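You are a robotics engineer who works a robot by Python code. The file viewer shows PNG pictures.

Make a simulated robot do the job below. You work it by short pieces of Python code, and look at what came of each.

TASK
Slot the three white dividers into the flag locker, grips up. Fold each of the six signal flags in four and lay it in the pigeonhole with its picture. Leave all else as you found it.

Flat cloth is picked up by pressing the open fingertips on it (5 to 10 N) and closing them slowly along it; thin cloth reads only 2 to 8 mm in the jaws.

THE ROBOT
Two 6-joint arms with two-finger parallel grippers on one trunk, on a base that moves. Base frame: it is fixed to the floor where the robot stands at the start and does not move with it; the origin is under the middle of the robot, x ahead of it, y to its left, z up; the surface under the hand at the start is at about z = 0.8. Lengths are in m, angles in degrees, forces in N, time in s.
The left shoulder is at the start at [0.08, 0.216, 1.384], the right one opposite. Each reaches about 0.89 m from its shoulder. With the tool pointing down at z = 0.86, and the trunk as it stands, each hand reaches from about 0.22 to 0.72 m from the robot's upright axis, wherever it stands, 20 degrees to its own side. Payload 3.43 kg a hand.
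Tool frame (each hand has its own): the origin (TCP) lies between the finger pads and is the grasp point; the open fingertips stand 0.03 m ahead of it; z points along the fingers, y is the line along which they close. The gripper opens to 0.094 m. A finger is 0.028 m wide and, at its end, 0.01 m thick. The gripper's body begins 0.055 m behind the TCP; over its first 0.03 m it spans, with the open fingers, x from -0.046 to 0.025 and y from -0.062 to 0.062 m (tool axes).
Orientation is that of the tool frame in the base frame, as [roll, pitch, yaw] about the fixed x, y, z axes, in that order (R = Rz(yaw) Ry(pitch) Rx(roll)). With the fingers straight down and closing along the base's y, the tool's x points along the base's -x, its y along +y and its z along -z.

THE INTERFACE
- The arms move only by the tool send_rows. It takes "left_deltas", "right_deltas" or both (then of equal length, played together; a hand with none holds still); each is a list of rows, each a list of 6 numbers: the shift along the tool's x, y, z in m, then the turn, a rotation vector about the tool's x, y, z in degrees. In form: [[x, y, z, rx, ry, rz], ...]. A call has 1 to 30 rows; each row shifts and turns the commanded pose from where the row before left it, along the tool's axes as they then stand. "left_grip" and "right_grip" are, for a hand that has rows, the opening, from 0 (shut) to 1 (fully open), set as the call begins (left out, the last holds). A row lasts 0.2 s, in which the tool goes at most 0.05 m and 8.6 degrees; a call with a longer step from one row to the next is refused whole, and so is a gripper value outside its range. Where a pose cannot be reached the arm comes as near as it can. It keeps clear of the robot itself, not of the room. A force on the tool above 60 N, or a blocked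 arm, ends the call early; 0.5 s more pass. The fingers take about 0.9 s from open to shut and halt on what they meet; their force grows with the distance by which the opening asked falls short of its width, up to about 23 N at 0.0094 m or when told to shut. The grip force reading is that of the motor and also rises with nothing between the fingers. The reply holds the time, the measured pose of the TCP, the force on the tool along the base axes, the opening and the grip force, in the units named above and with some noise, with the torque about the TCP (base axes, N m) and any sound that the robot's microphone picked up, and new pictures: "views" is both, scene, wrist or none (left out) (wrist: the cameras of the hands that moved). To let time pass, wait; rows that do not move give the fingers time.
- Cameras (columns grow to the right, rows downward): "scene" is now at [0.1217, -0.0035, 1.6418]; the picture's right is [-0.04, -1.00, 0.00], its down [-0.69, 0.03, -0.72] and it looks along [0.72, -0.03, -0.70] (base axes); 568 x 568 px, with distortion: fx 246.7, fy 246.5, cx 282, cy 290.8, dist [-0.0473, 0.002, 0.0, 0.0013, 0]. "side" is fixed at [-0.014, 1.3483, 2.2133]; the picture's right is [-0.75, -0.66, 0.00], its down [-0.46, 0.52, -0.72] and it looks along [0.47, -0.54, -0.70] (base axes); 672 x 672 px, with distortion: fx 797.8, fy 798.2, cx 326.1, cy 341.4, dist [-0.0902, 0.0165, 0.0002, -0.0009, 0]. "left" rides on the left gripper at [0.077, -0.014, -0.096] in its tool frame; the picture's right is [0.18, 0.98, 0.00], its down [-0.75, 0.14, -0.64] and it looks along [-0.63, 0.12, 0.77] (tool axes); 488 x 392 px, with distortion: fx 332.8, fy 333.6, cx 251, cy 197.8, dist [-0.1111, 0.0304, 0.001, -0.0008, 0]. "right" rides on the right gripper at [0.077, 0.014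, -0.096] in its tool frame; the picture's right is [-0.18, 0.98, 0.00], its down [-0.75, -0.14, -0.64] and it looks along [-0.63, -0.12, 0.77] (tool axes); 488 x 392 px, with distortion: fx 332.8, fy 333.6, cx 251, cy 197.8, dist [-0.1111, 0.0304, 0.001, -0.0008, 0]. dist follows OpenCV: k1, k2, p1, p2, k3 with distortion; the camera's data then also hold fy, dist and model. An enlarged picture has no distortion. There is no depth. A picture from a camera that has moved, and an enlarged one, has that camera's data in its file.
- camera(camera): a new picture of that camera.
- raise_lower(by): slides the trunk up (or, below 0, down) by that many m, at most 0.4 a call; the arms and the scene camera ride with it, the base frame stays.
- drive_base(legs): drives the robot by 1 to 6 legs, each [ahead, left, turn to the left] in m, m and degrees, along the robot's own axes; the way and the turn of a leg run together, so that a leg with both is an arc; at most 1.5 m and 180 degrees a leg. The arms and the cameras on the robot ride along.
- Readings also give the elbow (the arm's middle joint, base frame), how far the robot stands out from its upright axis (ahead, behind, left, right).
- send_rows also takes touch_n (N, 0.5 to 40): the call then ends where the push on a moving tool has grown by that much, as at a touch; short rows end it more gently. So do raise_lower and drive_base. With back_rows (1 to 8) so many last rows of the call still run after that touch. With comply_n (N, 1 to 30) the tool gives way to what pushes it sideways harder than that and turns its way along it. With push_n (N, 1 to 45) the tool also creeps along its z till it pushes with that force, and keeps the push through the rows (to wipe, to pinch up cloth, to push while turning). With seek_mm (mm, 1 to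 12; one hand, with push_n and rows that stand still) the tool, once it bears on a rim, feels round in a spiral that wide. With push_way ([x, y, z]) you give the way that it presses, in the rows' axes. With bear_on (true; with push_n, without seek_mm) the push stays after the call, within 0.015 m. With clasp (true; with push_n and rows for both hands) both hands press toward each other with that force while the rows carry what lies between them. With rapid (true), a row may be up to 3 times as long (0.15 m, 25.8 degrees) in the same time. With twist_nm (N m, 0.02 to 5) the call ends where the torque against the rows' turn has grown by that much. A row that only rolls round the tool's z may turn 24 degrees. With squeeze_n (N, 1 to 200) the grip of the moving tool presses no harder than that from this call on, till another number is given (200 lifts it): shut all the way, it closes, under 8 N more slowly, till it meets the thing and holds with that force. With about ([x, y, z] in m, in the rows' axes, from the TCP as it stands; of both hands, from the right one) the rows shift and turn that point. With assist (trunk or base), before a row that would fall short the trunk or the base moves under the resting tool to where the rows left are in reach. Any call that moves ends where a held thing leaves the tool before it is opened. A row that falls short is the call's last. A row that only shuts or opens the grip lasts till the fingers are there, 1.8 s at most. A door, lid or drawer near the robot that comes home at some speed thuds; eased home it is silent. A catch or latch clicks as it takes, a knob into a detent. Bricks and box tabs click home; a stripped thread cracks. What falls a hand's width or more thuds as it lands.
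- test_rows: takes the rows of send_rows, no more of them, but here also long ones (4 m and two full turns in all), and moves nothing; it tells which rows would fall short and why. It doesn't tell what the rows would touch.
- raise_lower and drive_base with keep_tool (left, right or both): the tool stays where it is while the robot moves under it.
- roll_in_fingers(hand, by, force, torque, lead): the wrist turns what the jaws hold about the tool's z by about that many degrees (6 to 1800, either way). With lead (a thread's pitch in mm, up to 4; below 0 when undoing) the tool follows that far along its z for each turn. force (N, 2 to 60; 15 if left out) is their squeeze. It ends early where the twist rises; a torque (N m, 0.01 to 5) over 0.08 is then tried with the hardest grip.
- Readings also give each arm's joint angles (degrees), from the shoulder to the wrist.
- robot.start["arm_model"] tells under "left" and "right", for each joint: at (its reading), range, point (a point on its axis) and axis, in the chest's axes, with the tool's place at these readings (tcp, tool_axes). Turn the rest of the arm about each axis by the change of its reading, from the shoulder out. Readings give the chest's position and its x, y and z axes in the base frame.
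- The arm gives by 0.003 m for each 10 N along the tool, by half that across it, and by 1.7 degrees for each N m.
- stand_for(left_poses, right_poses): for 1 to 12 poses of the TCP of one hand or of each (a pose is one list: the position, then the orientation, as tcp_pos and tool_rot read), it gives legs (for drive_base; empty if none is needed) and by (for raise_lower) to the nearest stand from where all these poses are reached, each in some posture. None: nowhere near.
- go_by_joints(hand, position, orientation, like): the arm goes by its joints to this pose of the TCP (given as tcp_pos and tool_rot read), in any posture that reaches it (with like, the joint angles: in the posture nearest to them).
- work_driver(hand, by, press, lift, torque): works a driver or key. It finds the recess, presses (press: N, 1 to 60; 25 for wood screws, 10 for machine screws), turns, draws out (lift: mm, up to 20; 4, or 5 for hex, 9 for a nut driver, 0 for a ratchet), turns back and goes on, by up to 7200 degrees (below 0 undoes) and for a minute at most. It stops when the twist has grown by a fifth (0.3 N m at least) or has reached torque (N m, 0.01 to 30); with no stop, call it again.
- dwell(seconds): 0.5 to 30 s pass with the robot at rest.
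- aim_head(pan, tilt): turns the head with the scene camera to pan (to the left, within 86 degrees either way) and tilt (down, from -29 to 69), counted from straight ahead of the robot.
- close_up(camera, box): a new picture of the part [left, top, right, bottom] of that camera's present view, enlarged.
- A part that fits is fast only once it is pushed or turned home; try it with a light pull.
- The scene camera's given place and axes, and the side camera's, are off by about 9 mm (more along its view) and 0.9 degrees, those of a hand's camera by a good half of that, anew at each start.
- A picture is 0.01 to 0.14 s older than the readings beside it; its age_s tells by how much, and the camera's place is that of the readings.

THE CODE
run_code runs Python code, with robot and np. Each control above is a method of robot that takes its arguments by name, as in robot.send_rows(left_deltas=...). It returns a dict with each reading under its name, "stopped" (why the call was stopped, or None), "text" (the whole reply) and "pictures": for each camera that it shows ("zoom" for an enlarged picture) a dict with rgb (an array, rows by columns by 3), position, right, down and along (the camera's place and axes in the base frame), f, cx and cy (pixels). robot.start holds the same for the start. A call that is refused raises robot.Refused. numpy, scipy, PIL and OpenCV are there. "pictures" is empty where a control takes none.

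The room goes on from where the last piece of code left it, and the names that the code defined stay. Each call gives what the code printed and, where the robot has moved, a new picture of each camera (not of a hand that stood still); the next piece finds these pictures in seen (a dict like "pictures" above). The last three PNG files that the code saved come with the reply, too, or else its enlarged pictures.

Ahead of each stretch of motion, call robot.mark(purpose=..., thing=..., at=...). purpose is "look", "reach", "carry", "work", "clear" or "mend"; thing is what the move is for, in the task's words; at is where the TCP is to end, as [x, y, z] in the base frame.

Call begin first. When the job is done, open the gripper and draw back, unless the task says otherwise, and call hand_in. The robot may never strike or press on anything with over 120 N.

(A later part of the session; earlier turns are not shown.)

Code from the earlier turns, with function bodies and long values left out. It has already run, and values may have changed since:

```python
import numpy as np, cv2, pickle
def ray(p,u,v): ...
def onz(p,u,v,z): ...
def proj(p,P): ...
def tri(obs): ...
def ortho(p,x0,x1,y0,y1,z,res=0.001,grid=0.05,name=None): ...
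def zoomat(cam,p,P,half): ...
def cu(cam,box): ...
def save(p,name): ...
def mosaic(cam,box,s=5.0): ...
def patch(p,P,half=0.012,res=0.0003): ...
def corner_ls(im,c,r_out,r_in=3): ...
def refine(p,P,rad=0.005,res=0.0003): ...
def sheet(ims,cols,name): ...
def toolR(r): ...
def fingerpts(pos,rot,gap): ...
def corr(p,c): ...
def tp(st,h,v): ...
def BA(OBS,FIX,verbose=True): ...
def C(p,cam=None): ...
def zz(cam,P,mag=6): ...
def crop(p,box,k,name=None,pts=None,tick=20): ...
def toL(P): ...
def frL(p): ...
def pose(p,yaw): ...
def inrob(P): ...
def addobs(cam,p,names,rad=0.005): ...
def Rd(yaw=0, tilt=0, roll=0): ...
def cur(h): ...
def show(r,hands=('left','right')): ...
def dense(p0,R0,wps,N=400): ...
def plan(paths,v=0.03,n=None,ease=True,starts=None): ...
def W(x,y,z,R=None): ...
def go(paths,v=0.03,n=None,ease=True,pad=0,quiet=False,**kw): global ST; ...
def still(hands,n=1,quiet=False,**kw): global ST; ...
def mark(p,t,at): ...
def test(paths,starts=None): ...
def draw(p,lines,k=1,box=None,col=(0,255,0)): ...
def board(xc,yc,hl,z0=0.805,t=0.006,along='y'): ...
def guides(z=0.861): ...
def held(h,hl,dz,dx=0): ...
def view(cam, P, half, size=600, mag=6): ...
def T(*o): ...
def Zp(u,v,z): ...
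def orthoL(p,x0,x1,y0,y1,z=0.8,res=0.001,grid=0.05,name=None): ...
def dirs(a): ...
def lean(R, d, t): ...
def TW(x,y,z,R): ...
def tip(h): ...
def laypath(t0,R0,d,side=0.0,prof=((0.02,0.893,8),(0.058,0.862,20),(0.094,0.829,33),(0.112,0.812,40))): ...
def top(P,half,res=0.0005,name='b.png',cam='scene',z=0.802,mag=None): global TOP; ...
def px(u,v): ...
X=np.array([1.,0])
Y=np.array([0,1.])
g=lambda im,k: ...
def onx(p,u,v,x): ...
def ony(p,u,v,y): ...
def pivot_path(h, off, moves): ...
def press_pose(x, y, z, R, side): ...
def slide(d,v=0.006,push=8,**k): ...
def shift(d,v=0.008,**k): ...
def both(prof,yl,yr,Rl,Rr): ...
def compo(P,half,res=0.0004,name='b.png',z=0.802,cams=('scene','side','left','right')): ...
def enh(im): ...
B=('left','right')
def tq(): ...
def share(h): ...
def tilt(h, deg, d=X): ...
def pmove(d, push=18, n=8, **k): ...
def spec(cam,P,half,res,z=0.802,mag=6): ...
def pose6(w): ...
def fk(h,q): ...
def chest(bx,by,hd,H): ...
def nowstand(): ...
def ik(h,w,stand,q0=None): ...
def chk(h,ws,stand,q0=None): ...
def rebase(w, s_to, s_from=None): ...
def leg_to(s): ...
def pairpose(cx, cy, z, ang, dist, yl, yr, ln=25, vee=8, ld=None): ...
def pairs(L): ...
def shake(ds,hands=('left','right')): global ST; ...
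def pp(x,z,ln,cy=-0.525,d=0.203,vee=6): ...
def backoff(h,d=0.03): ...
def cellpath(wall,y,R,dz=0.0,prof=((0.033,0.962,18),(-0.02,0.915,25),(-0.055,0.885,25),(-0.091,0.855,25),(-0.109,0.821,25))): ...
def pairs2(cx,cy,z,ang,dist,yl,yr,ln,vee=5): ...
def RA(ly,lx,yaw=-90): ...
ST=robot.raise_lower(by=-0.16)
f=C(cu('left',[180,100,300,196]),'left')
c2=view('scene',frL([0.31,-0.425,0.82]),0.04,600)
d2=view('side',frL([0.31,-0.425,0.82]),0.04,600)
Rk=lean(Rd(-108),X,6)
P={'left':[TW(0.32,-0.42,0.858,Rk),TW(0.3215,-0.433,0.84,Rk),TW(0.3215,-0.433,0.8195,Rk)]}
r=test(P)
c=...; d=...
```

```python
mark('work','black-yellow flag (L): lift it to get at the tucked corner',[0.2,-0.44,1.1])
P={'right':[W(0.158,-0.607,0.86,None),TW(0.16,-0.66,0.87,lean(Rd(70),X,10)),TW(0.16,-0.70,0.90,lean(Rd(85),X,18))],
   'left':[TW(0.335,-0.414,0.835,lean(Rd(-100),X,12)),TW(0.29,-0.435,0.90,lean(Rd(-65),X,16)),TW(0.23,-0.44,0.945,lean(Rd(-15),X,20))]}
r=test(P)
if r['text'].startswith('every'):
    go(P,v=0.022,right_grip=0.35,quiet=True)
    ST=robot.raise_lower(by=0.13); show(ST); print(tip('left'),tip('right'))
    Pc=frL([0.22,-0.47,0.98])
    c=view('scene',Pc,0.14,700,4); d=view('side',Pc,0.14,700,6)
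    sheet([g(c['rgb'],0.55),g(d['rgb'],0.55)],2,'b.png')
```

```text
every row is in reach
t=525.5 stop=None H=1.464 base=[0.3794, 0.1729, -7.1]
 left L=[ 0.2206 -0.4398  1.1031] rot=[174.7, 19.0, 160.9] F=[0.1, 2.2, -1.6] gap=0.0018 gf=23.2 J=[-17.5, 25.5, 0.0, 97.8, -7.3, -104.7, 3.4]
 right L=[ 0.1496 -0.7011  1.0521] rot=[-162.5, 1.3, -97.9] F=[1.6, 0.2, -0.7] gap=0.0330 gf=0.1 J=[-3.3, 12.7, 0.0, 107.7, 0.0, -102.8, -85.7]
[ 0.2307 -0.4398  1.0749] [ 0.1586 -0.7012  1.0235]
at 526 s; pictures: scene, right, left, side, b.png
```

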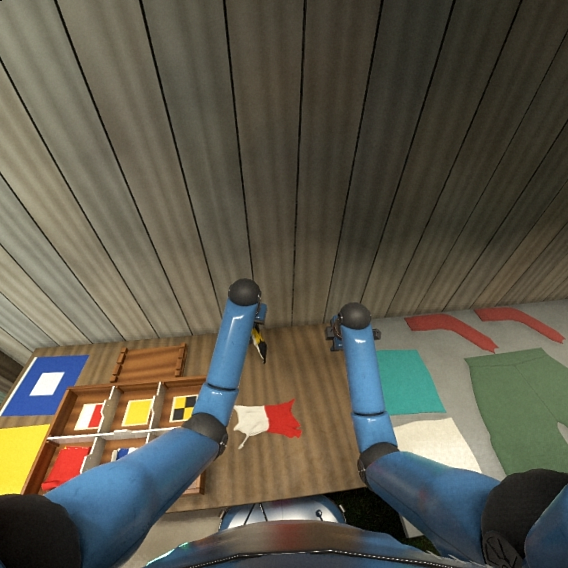

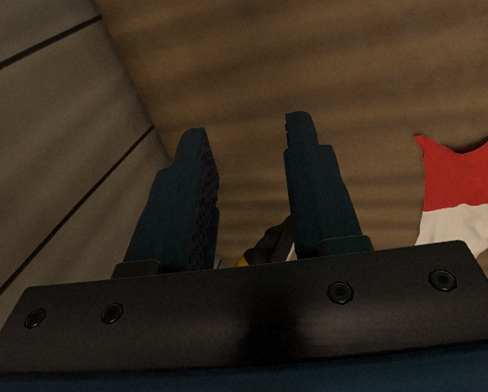

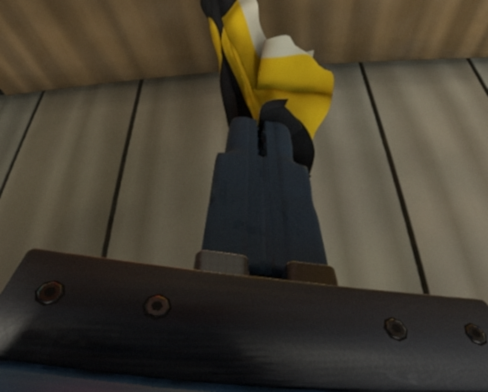

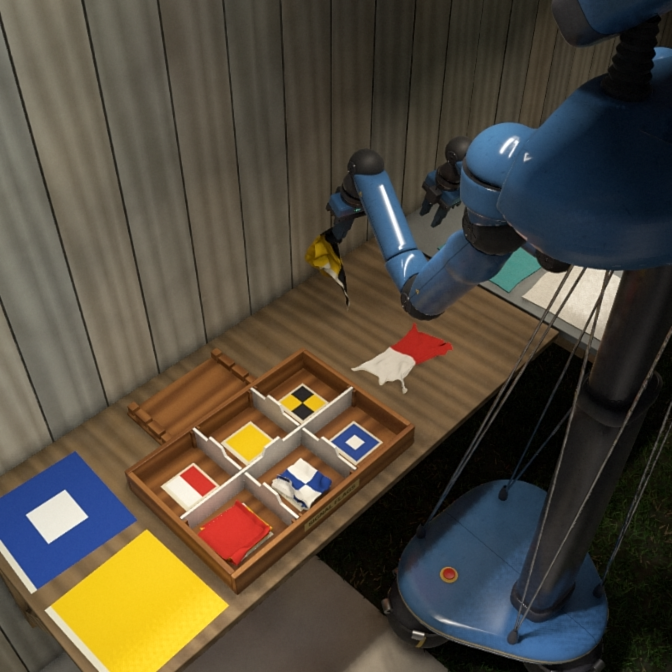

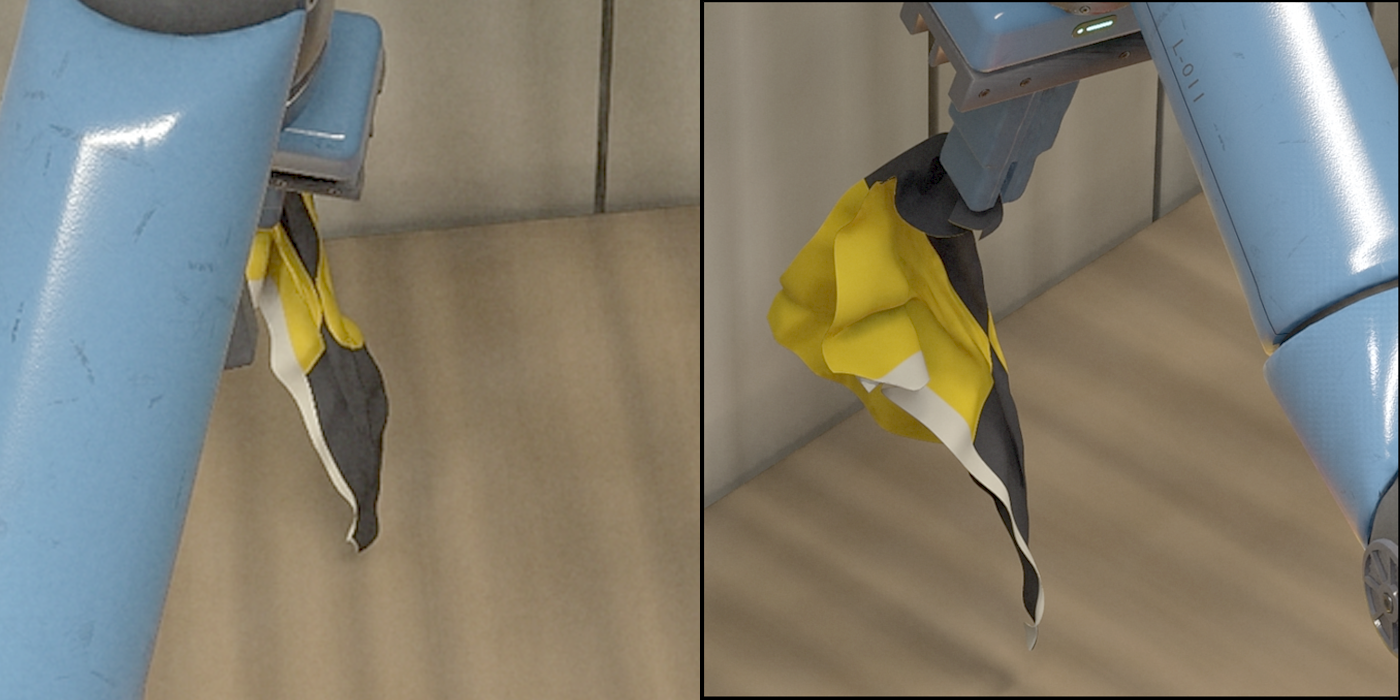

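```python
f=C(cu('left',[220,0,380,128]),'left'); d2=view('side',frL([0.25,-0.40,1.0]),0.07,700,6)
pl=C(robot.camera(camera='left')['pictures']['left'],'left')
for o in [[(pl,313,51),(d,170,390)],[(pl,258,82),(d,212,297)],[(pl,333,72),(d,123,355)],[(c,357,552),(d,332,650)],[(c,306,374),(d,275,440)]]:
    P_,er=tri(o); print(toL(P_),er)
sheet([cv2.resize(g(f['rgb'],0.6),(871,700)),g(d2['rgb'],0.6)],2,'b.png')
```

```text
[ 0.2536 -0.4012  0.9808] [0.0006, 0.0006]
[ 0.264  -0.4376  0.9988] [0.0019, 0.0019]
[ 0.2643 -0.3891  0.9954] [0.0032, 0.0032]
[ 0.2191 -0.4638  0.8224] [0.0017, 0.0017]
[ 0.2417 -0.45    0.9327] [0.0002, 0.0002]
at 526 s; pictures: b.png
```

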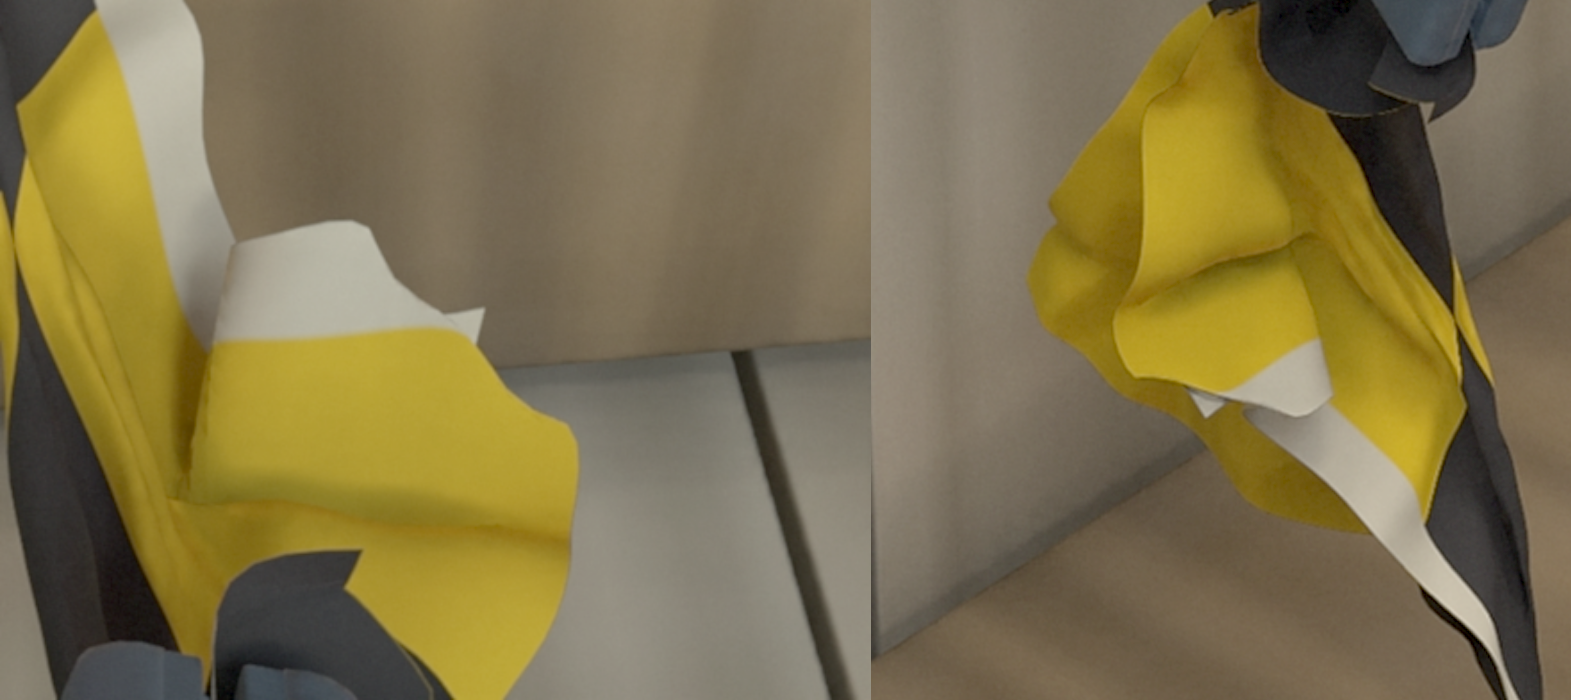

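```python
dd=(1,-1)
P={'left':[TW(0.265,-0.51,1.085,lean(Rd(-60),(1,-0.5),22)),TW(0.305,-0.585,1.065,lean(Rd(-105),dd,22)),TW(0.285,-0.565,1.03,lean(Rd(-105),dd,22)),TW(0.225,-0.505,0.945,lean(Rd(-105),dd,26)),TW(0.165,-0.445,0.865,lean(Rd(-105),dd,30)),TW(0.135,-0.415,0.825,lean(Rd(-105),dd,32))]}
r=test(P)
if r['text'].startswith('every'):
    mark('work','black-yellow flag (L): lay it down, tucked corner up',toL(P['left'][-1][0]))
    go(P,v=0.022)
    Pc=frL([0.23,-0.52,0.82])
    c=view('scene',Pc,0.16,700,5); d=view('side',Pc,0.16,700,6)
    sheet([g(c['rgb'],0.55),g(d['rgb'],0.55)],2,'b.png')
```

```text
every row is in reach
t=535.2 stop=None H=1.464 base=[0.3794, 0.1729, -7.1]
 left L=[ 0.1241 -0.4041  0.8507] rot=[151.7, 15.4, 68.4] F=[1.1, 1.1, -1.3] gap=0.0018 gf=22.6 J=[-6.5, -0.6, 0.0, 83.3, 20.7, -57.3, -101.4]
left joints allow a turn about the tool's z of: [70.0, -270.0]
at 536 s; pictures: scene, left, side, b.png
```

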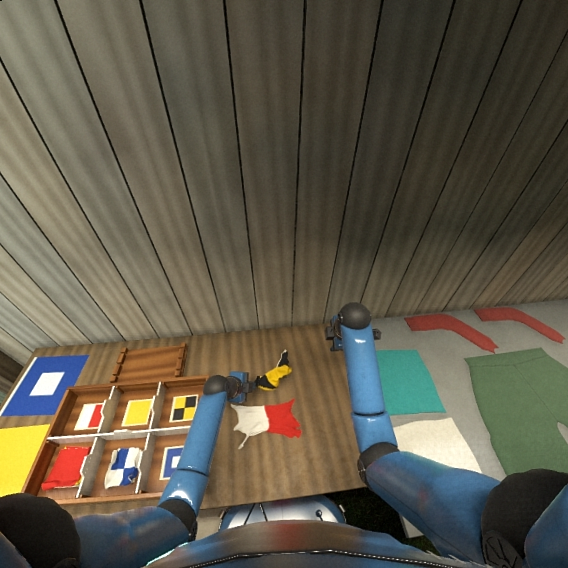

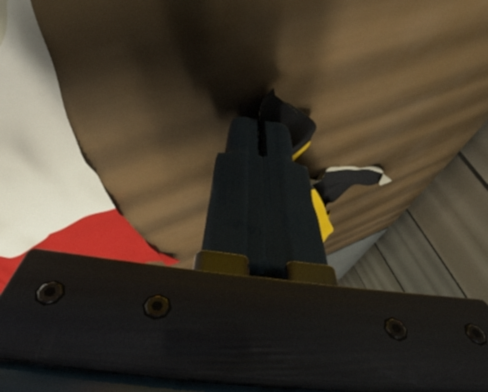

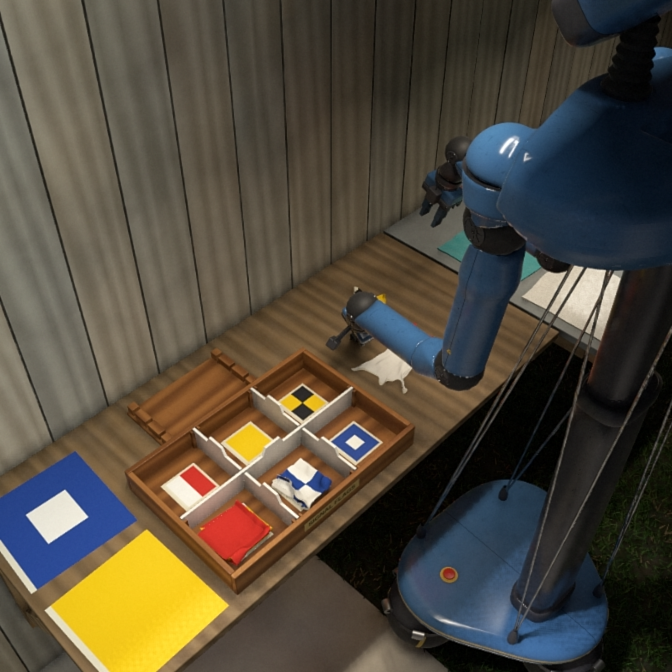

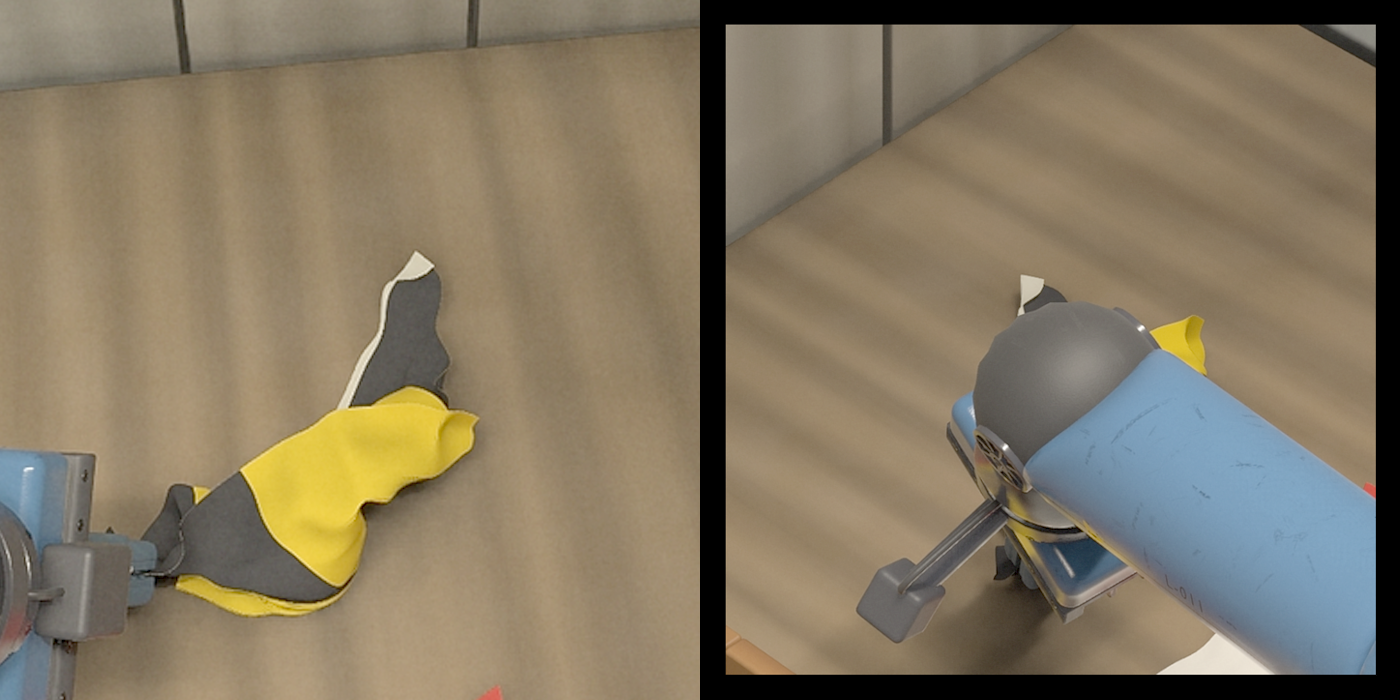

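```python
for o in [[(c,475,415),(d,503,317)],[(c,447,411),(d,487,319)],[(c,415,252),(d,321,275)],[(c,470,450),(d,506,374)]]:
    P_,er=tri(o); print(toL(P_),er)
Pc=frL([0.14,-0.55,0.87])
c=view('scene',Pc,0.06,600); d=view('side',Pc,0.06,600); e=robot.camera(camera='right')['pictures']['right']
sheet([g(c['rgb'],0.6),g(d['rgb'],0.6),cv2.resize(g(e['rgb'],0.6),(747,600))],3,'b.png')
```

```text
[ 0.1829 -0.5706  0.8372] [0.0002, 0.0002]
[ 0.1822 -0.5581  0.8442] [0.0005, 0.0005]
[ 0.282  -0.5563  0.8124] [0.0, 0.0]
[ 0.1801 -0.5695  0.8066] [0.0021, 0.0021]
at 536 s; pictures: b.png
```

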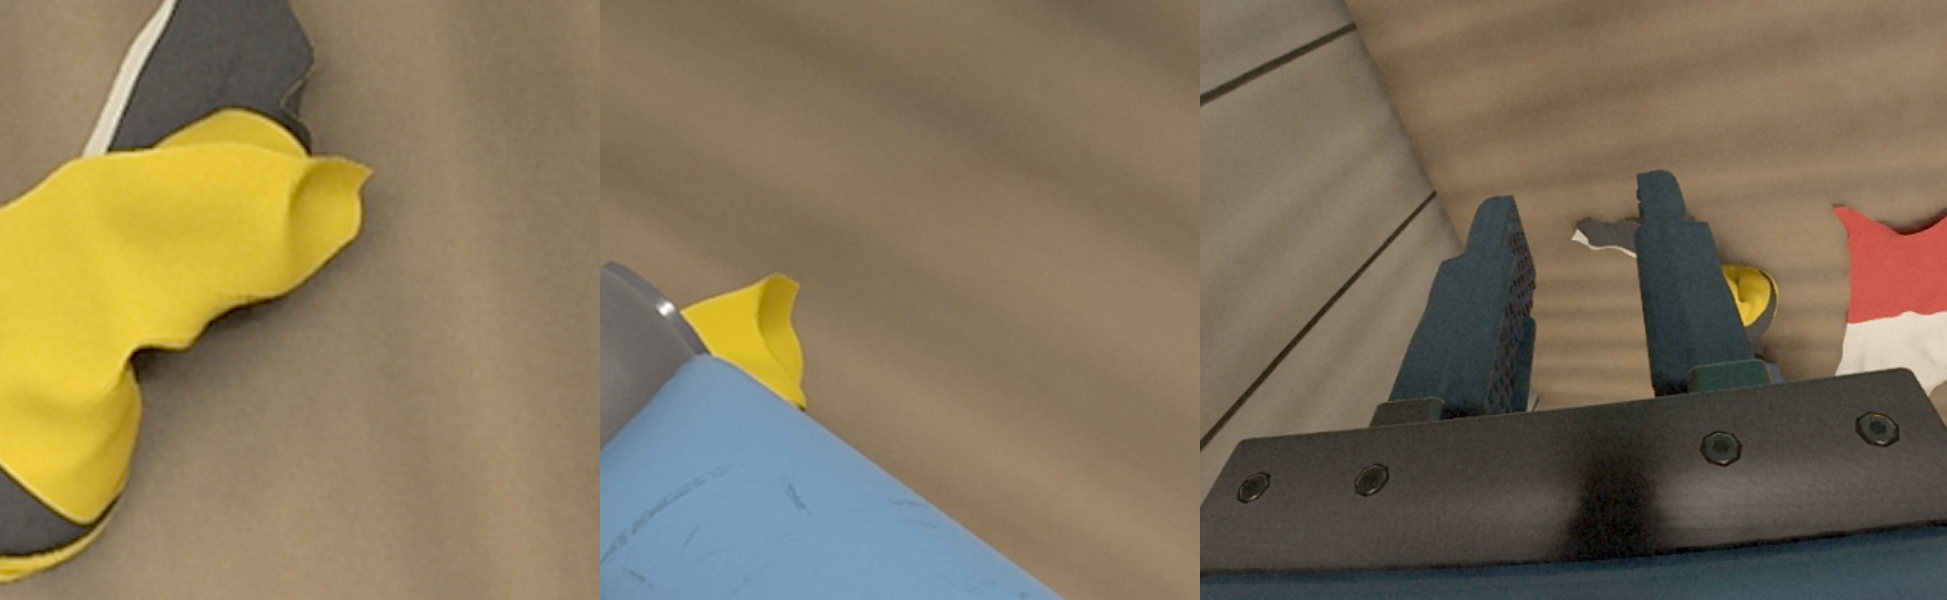

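```python
Rq=lean(lean(Rd(90),Y,6),X,4)
P={'right':[TW(0.172,-0.62,0.92,lean(Rd(88),X,10)),TW(0.178,-0.571,0.862,Rq),TW(0.179,-0.566,0.821,Rq)]}
r=test(P)
if r['text'].startswith('every'):
    mark('reach','black-yellow flag (L): yellow fly corner',toL(P['right'][-1][0]))
    go(P,v=0.025,quiet=True,right_grip=0.33)
    f0=cu('right',[130,40,350,216])
    still(['right'],4,right_grip=0,squeeze_n=200)
    if ST['right_finger_gap']>0.001:
        mark('work','black-yellow flag (L): open it out',[0.12,-0.625,0.85])
        go({'right':[TW(0.15,-0.595,0.835,lean(Rq,X,10)),TW(0.122,-0.615,0.822,lean(Rq,X,22))]},v=0.012)
    Pc=frL([0.19,-0.52,0.82])
    c=view('scene',Pc,0.13,700,6); d=view('side',Pc,0.16,700,6)
    sheet([cv2.resize(g(f0['rgb'],0.6),(700,700)),g(c['rgb'],0.55)],2,'b.png')
```

```text
every row is in reach
t=544.7 stop=None H=1.464 base=[0.3794, 0.1729, -7.1]
 right L=[ 0.1764 -0.569   0.8512] rot=[-176.0, 5.8, -92.4] F=[0.7, -0.1, 0.5] gap=0.0018 gf=3.8 J=[-16.4, 25.7, 0.0, 52.9, 5.0, -73.5, -79.4]
left_mean force: [1.25, 0.85, -1.17]
right_mean force: [0.59, -0.13, 0.5]
right joints allow a turn about the tool's z of: [250.0, -90.0]
t=547.4 stop=None H=1.464 base=[0.3794, 0.1729, -7.1]
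 right L=[ 0.109  -0.6185  0.8482] rot=[-153.9, 5.4, -90.5] F=[0.3, 2.9, -0.4] gap=0.0018 gf=4.3 J=[-13.3, -0.6, 0.0, 84.6, 2.2, -57.4, -82.8]
right joints allow a turn about the tool's z of: [250.0, -90.0]
at 548 s; pictures: scene, right, side, b.png
```

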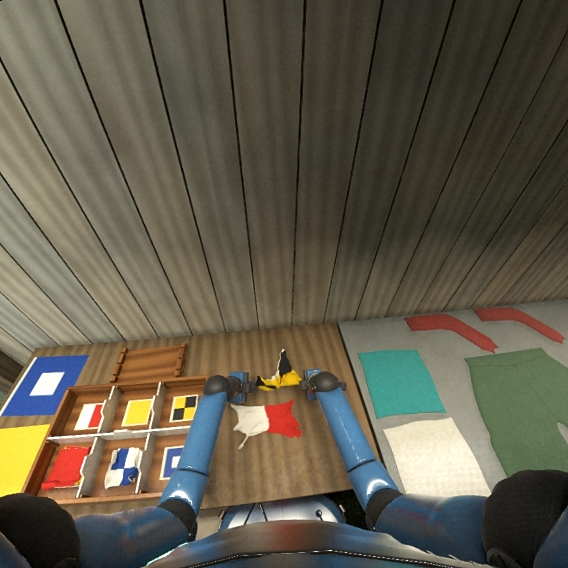

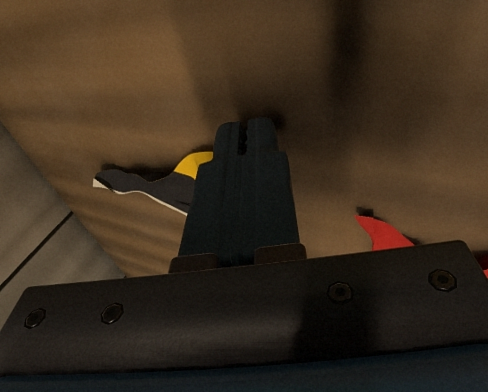

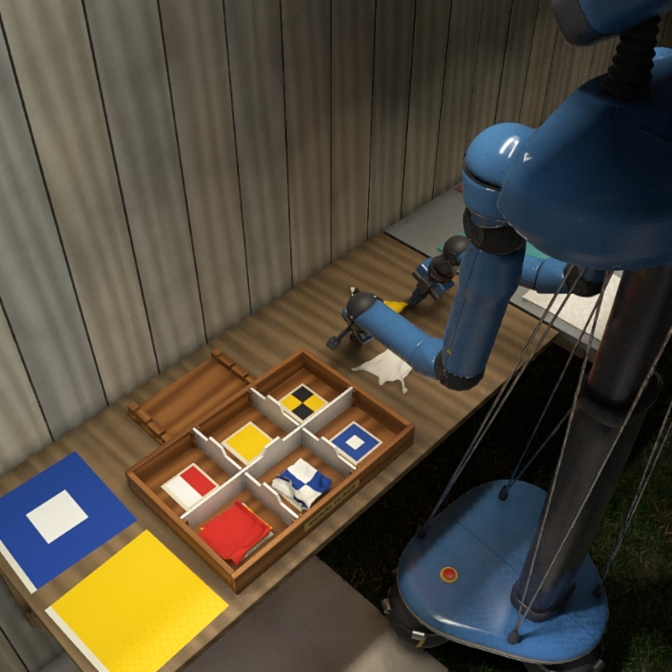

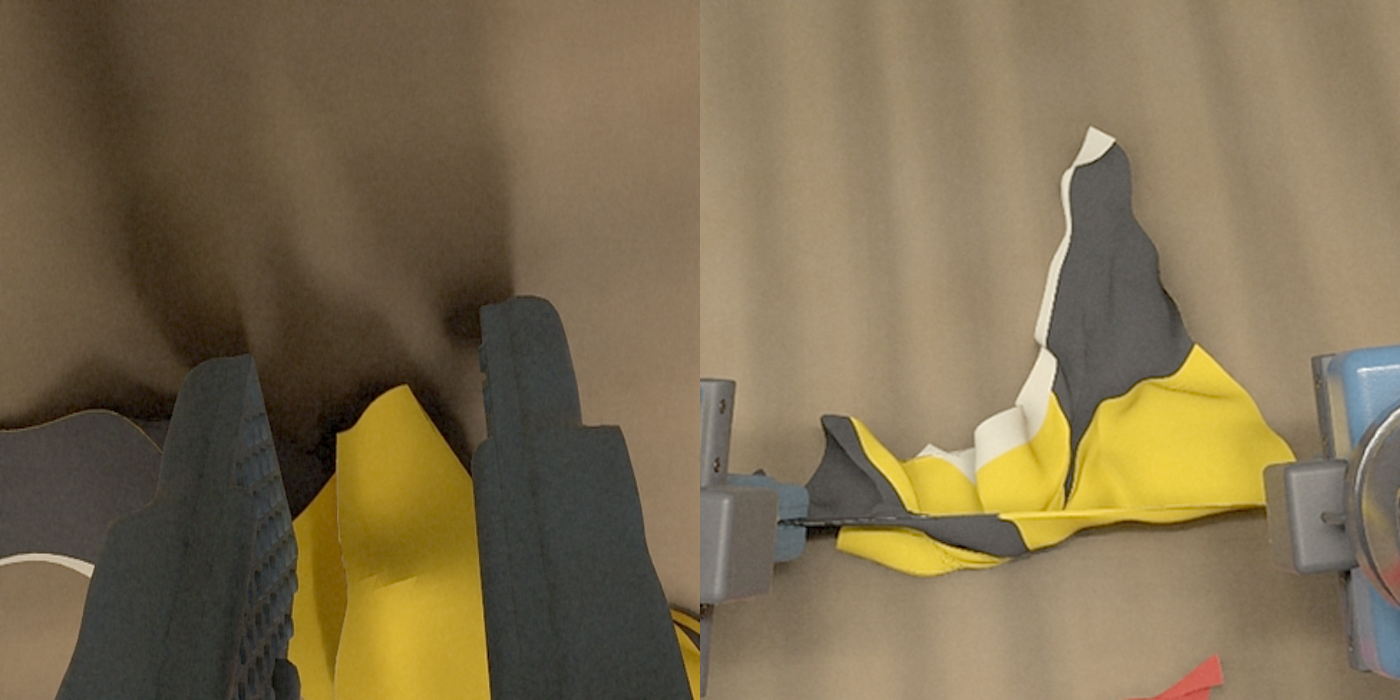

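```python
mark('reach','black-yellow flag (L): yellow hoist corner',[0.175,-0.45,0.9])
still(B,2,quiet=True,left_grip=0.2,right_grip=0,squeeze_n=20)
Rk=Rd(-135)
P={'left':[backoff('left',0.03),TW(0.15,-0.41,0.92,lean(Rd(-115),dd,18)),TW(0.19,-0.44,0.99,lean(Rk,dd,6))]}
r=test(P)
if r['text'].startswith('every'):
    go(P,v=0.03,quiet=True,left_grip=0.35)
    ST=robot.raise_lower(by=-0.115,keep_tool='right'); show(ST)
    Pc=frL([0.16,-0.48,0.82])
    c=view('scene',Pc,0.08,600,6); d=view('side',Pc,0.08,600,6); f=C(cu('left',[130,0,390,209]),'left')
    sheet([g(c['rgb'],0.6),g(d['rgb'],0.6),cv2.resize(g(f['rgb'],0.6),(747,600))],3,'b.png')
```

```text
every row is in reach
t=553.8 stop=None H=1.350 base=[0.3794, 0.1729, -7.1]
 left L=[ 0.1881 -0.4379  0.9053] rot=[174.0, 0.0, 41.9] F=[-0.8, 0.9, -0.2] gap=0.0328 gf=0.1 J=[-14.7, 23.6, 0.0, 86.9, 2.8, -105.0, -115.4]
 right L=[ 0.109  -0.6187  0.8489] rot=[-154.0, 5.4, -90.5] F=[-0.2, -0.3, 0.6] gap=0.0016 gf=23.7 J=[-13.3, -1.3, 0.0, 106.1, 1.9, -78.4, -82.0]
at 554 s; pictures: scene, left, side, b.png
```

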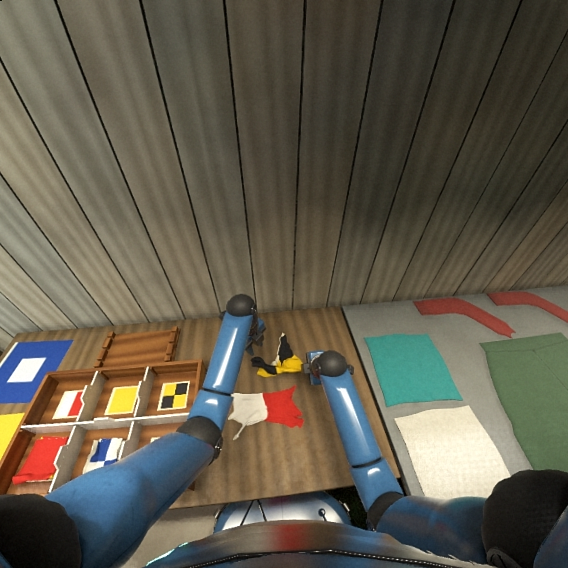

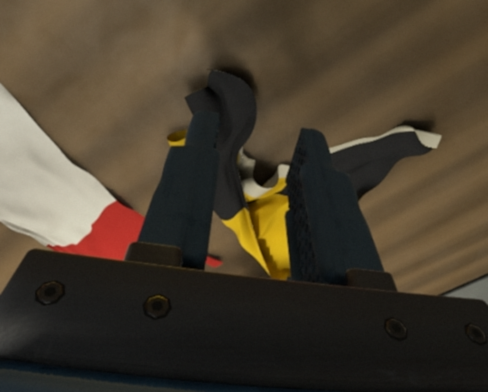

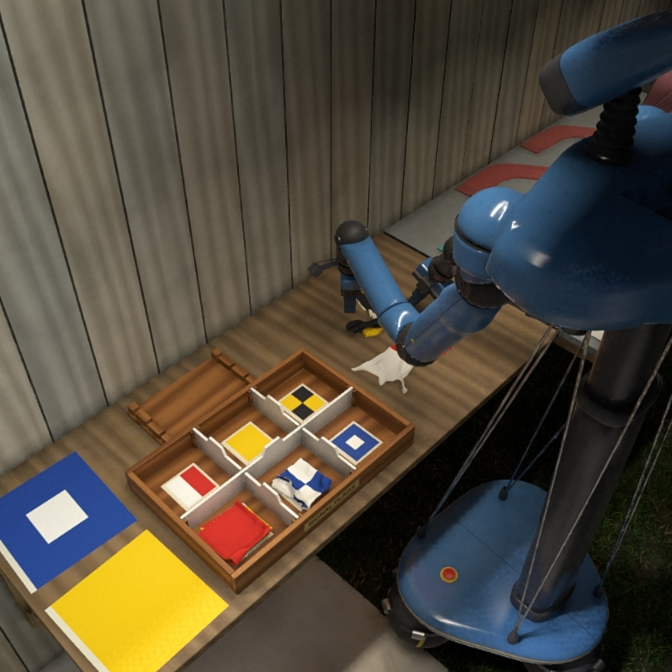

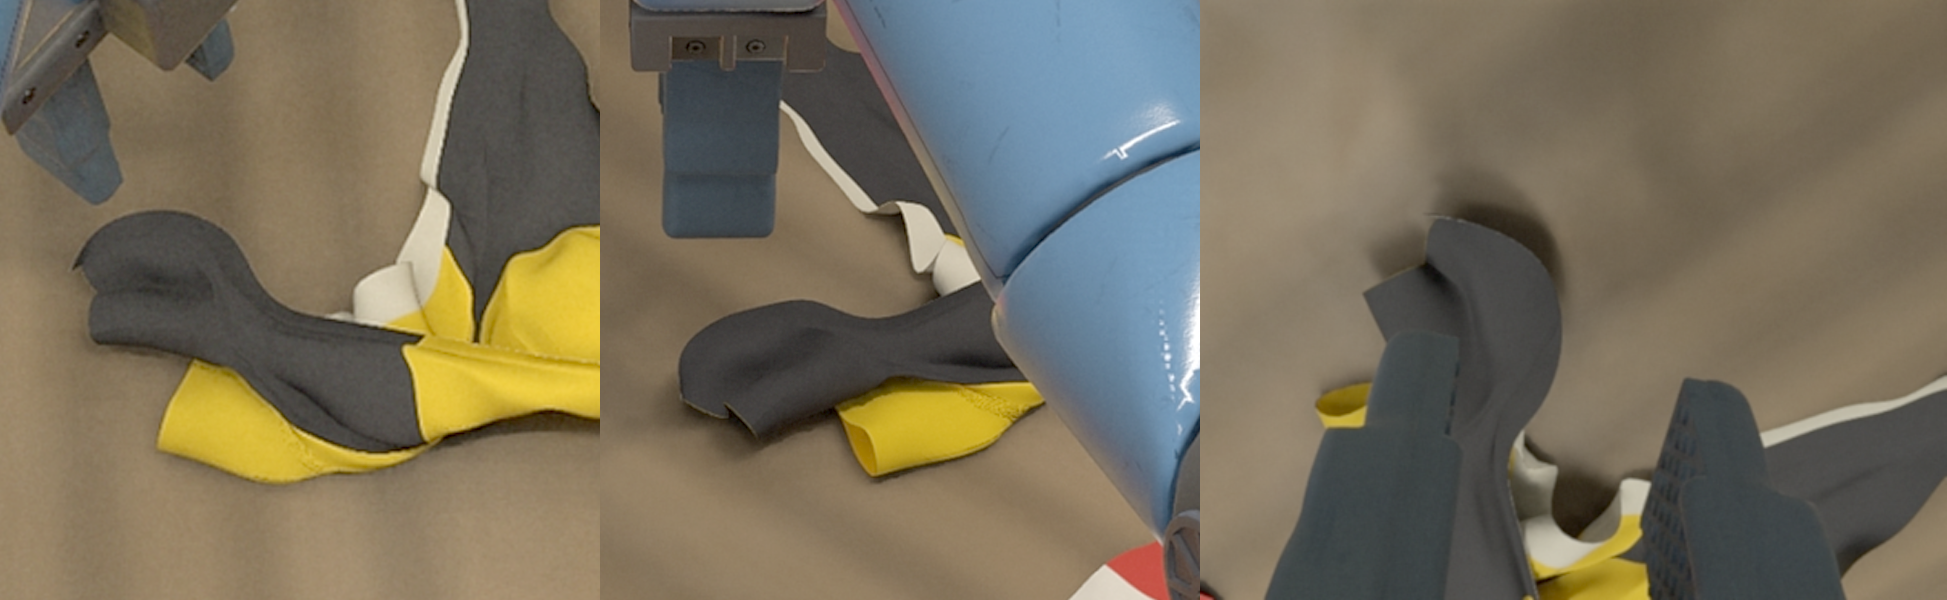

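```python
show(ST)
compo((0.19,-0.51),0.17,0.0006,'b.png')
P=frL([0.18,-0.50,0.815])
vs=view('scene',P,0.15,600); vd=view('side',P,0.15,600)
sheet([vs['rgb'],vd['rgb']],2,'a.png')
pl=C(robot.camera(camera='left')['pictures']['left'],'left'); pr=C(robot.camera(camera='right')['pictures']['right'],'right')
sheet([cv2.resize(pl['rgb'],None,fx=1.6,fy=1.6,interpolation=cv2.INTER_CUBIC),cv2.resize(pr['rgb'],None,fx=1.6,fy=1.6,interpolation=cv2.INTER_CUBIC)],2,'c.png')
```

```text
t=553.8 stop=None H=1.350 base=[0.3794, 0.1729, -7.1]
 left L=[ 0.1881 -0.4379  0.9053] rot=[174.0, 0.0, 41.9] F=[-0.8, 0.9, -0.2] gap=0.0328 gf=0.1 J=[-14.7, 23.6, 0.0, 86.9, 2.8, -105.0, -115.4]
 right L=[ 0.109  -0.6187  0.8489] rot=[-154.0, 5.4, -90.5] F=[-0.2, -0.3, 0.6] gap=0.0016 gf=23.7 J=[-13.3, -1.3, 0.0, 106.1, 1.9, -78.4, -82.0]
at 554 s; pictures: b.png, a.png, c.png
```

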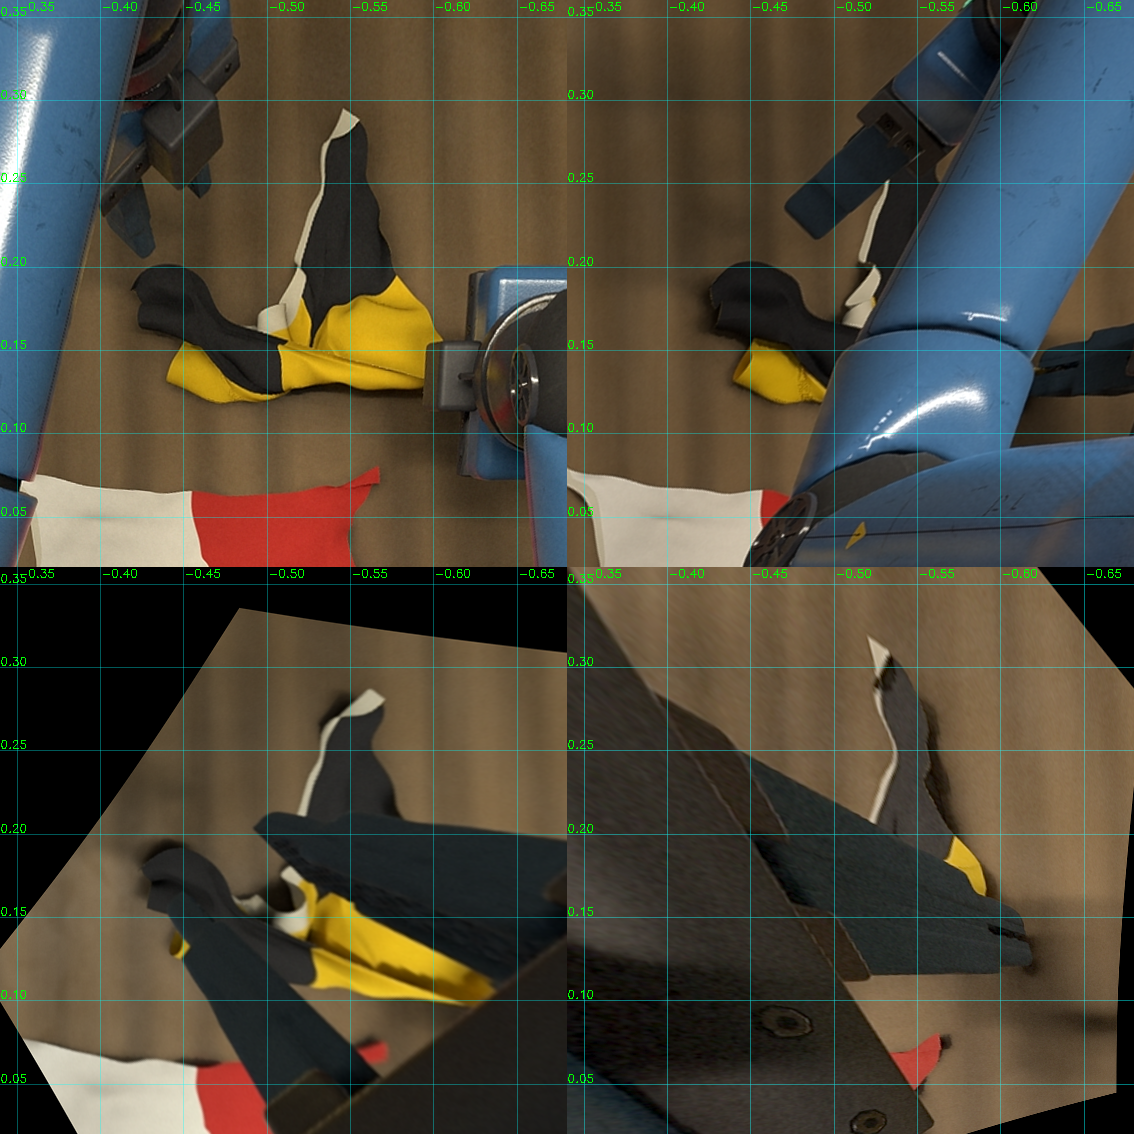

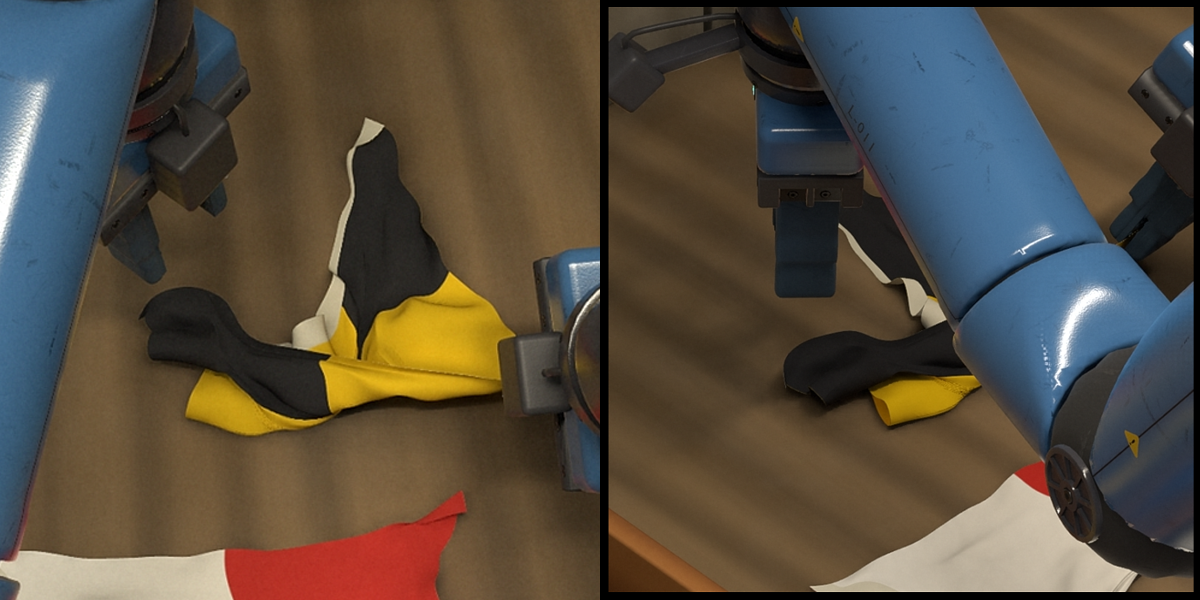

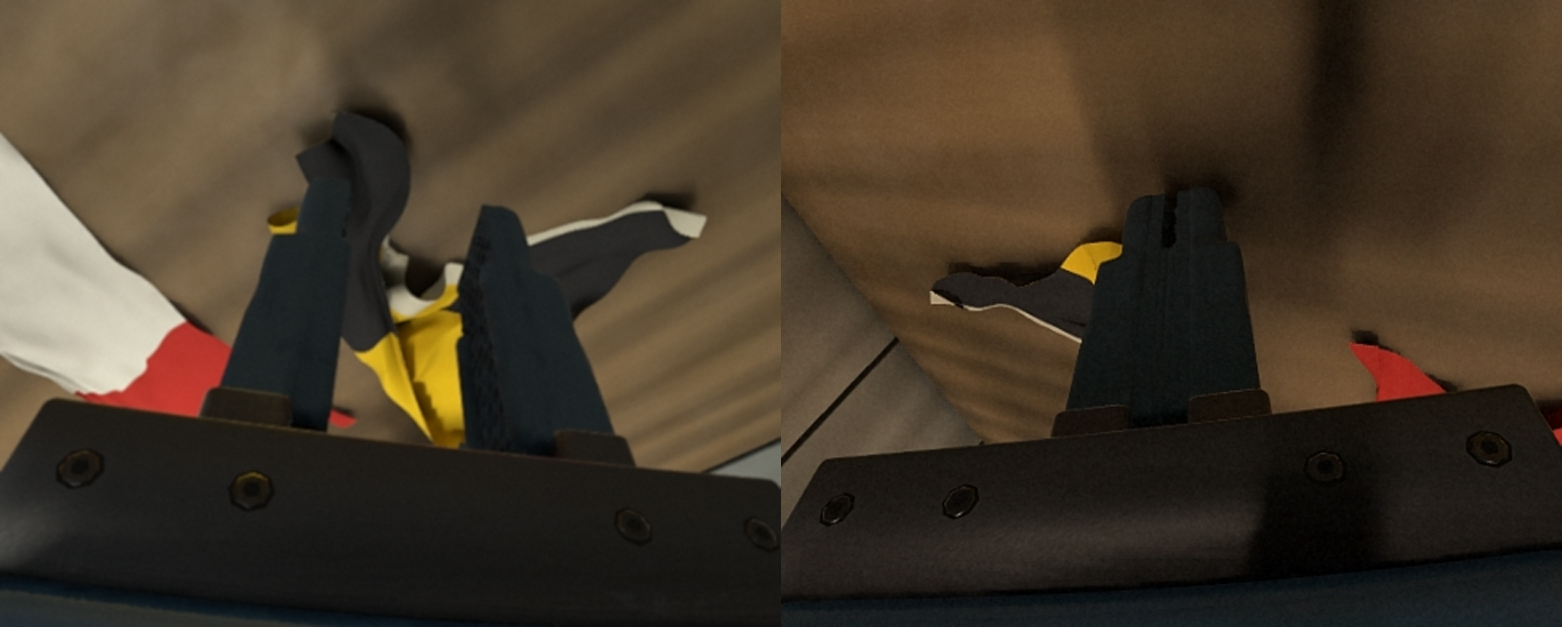

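```python
P=frL([0.165,-0.49,0.815])
vs=view('scene',P,0.06,600); vd=view('side',P,0.06,600); vl=view('left',P,0.06,600,mag=2)
def gm(im,g=0.6): return np.clip((im/255.)**g*255,0,255).astype(np.uint8)
sheet([gm(vs['rgb']),gm(vd['rgb']),gm(vl['rgb'])],3,'a.png')
```

```text
at 554 s; pictures: a.png
```

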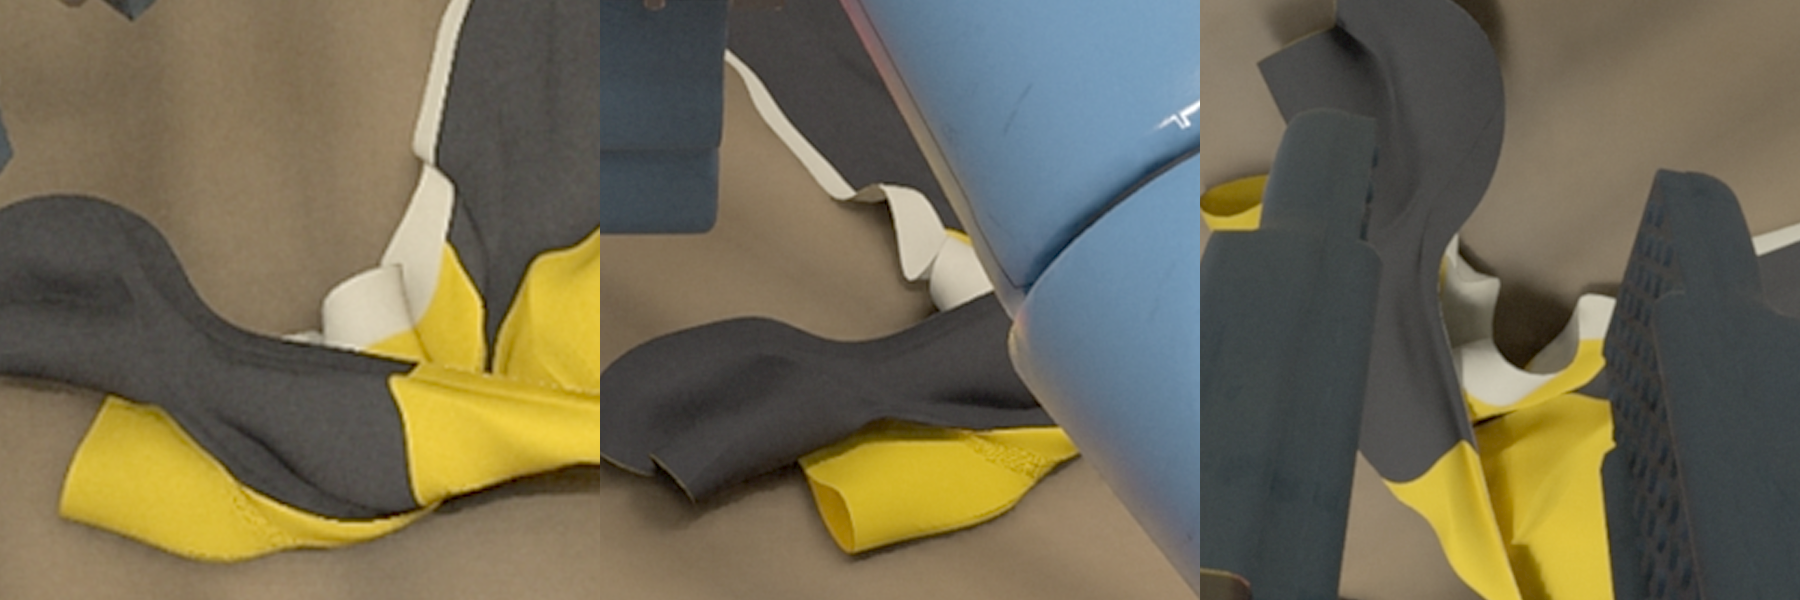

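```python
top((0.01,-0.45),0.15,0.0003,'b.png')
P=frL([0.01,-0.45,0.802])
vs=view('scene',P,0.14,800); vd=view('side',P,0.14,800)
sheet([vs['rgb'],vd['rgb']],2,'a.png')
s=robot.camera(camera='scene')['pictures']['scene']; d=robot.camera(camera='side')['pictures']['side']
sheet([cv2.resize(s['rgb'],(800,800),interpolation=cv2.INTER_CUBIC),cv2.resize(d['rgb'],(800,800),interpolation=cv2.INTER_CUBIC)],2,'c.png')
```

```text
at 554 s; pictures: b.png, a.png, c.png
```

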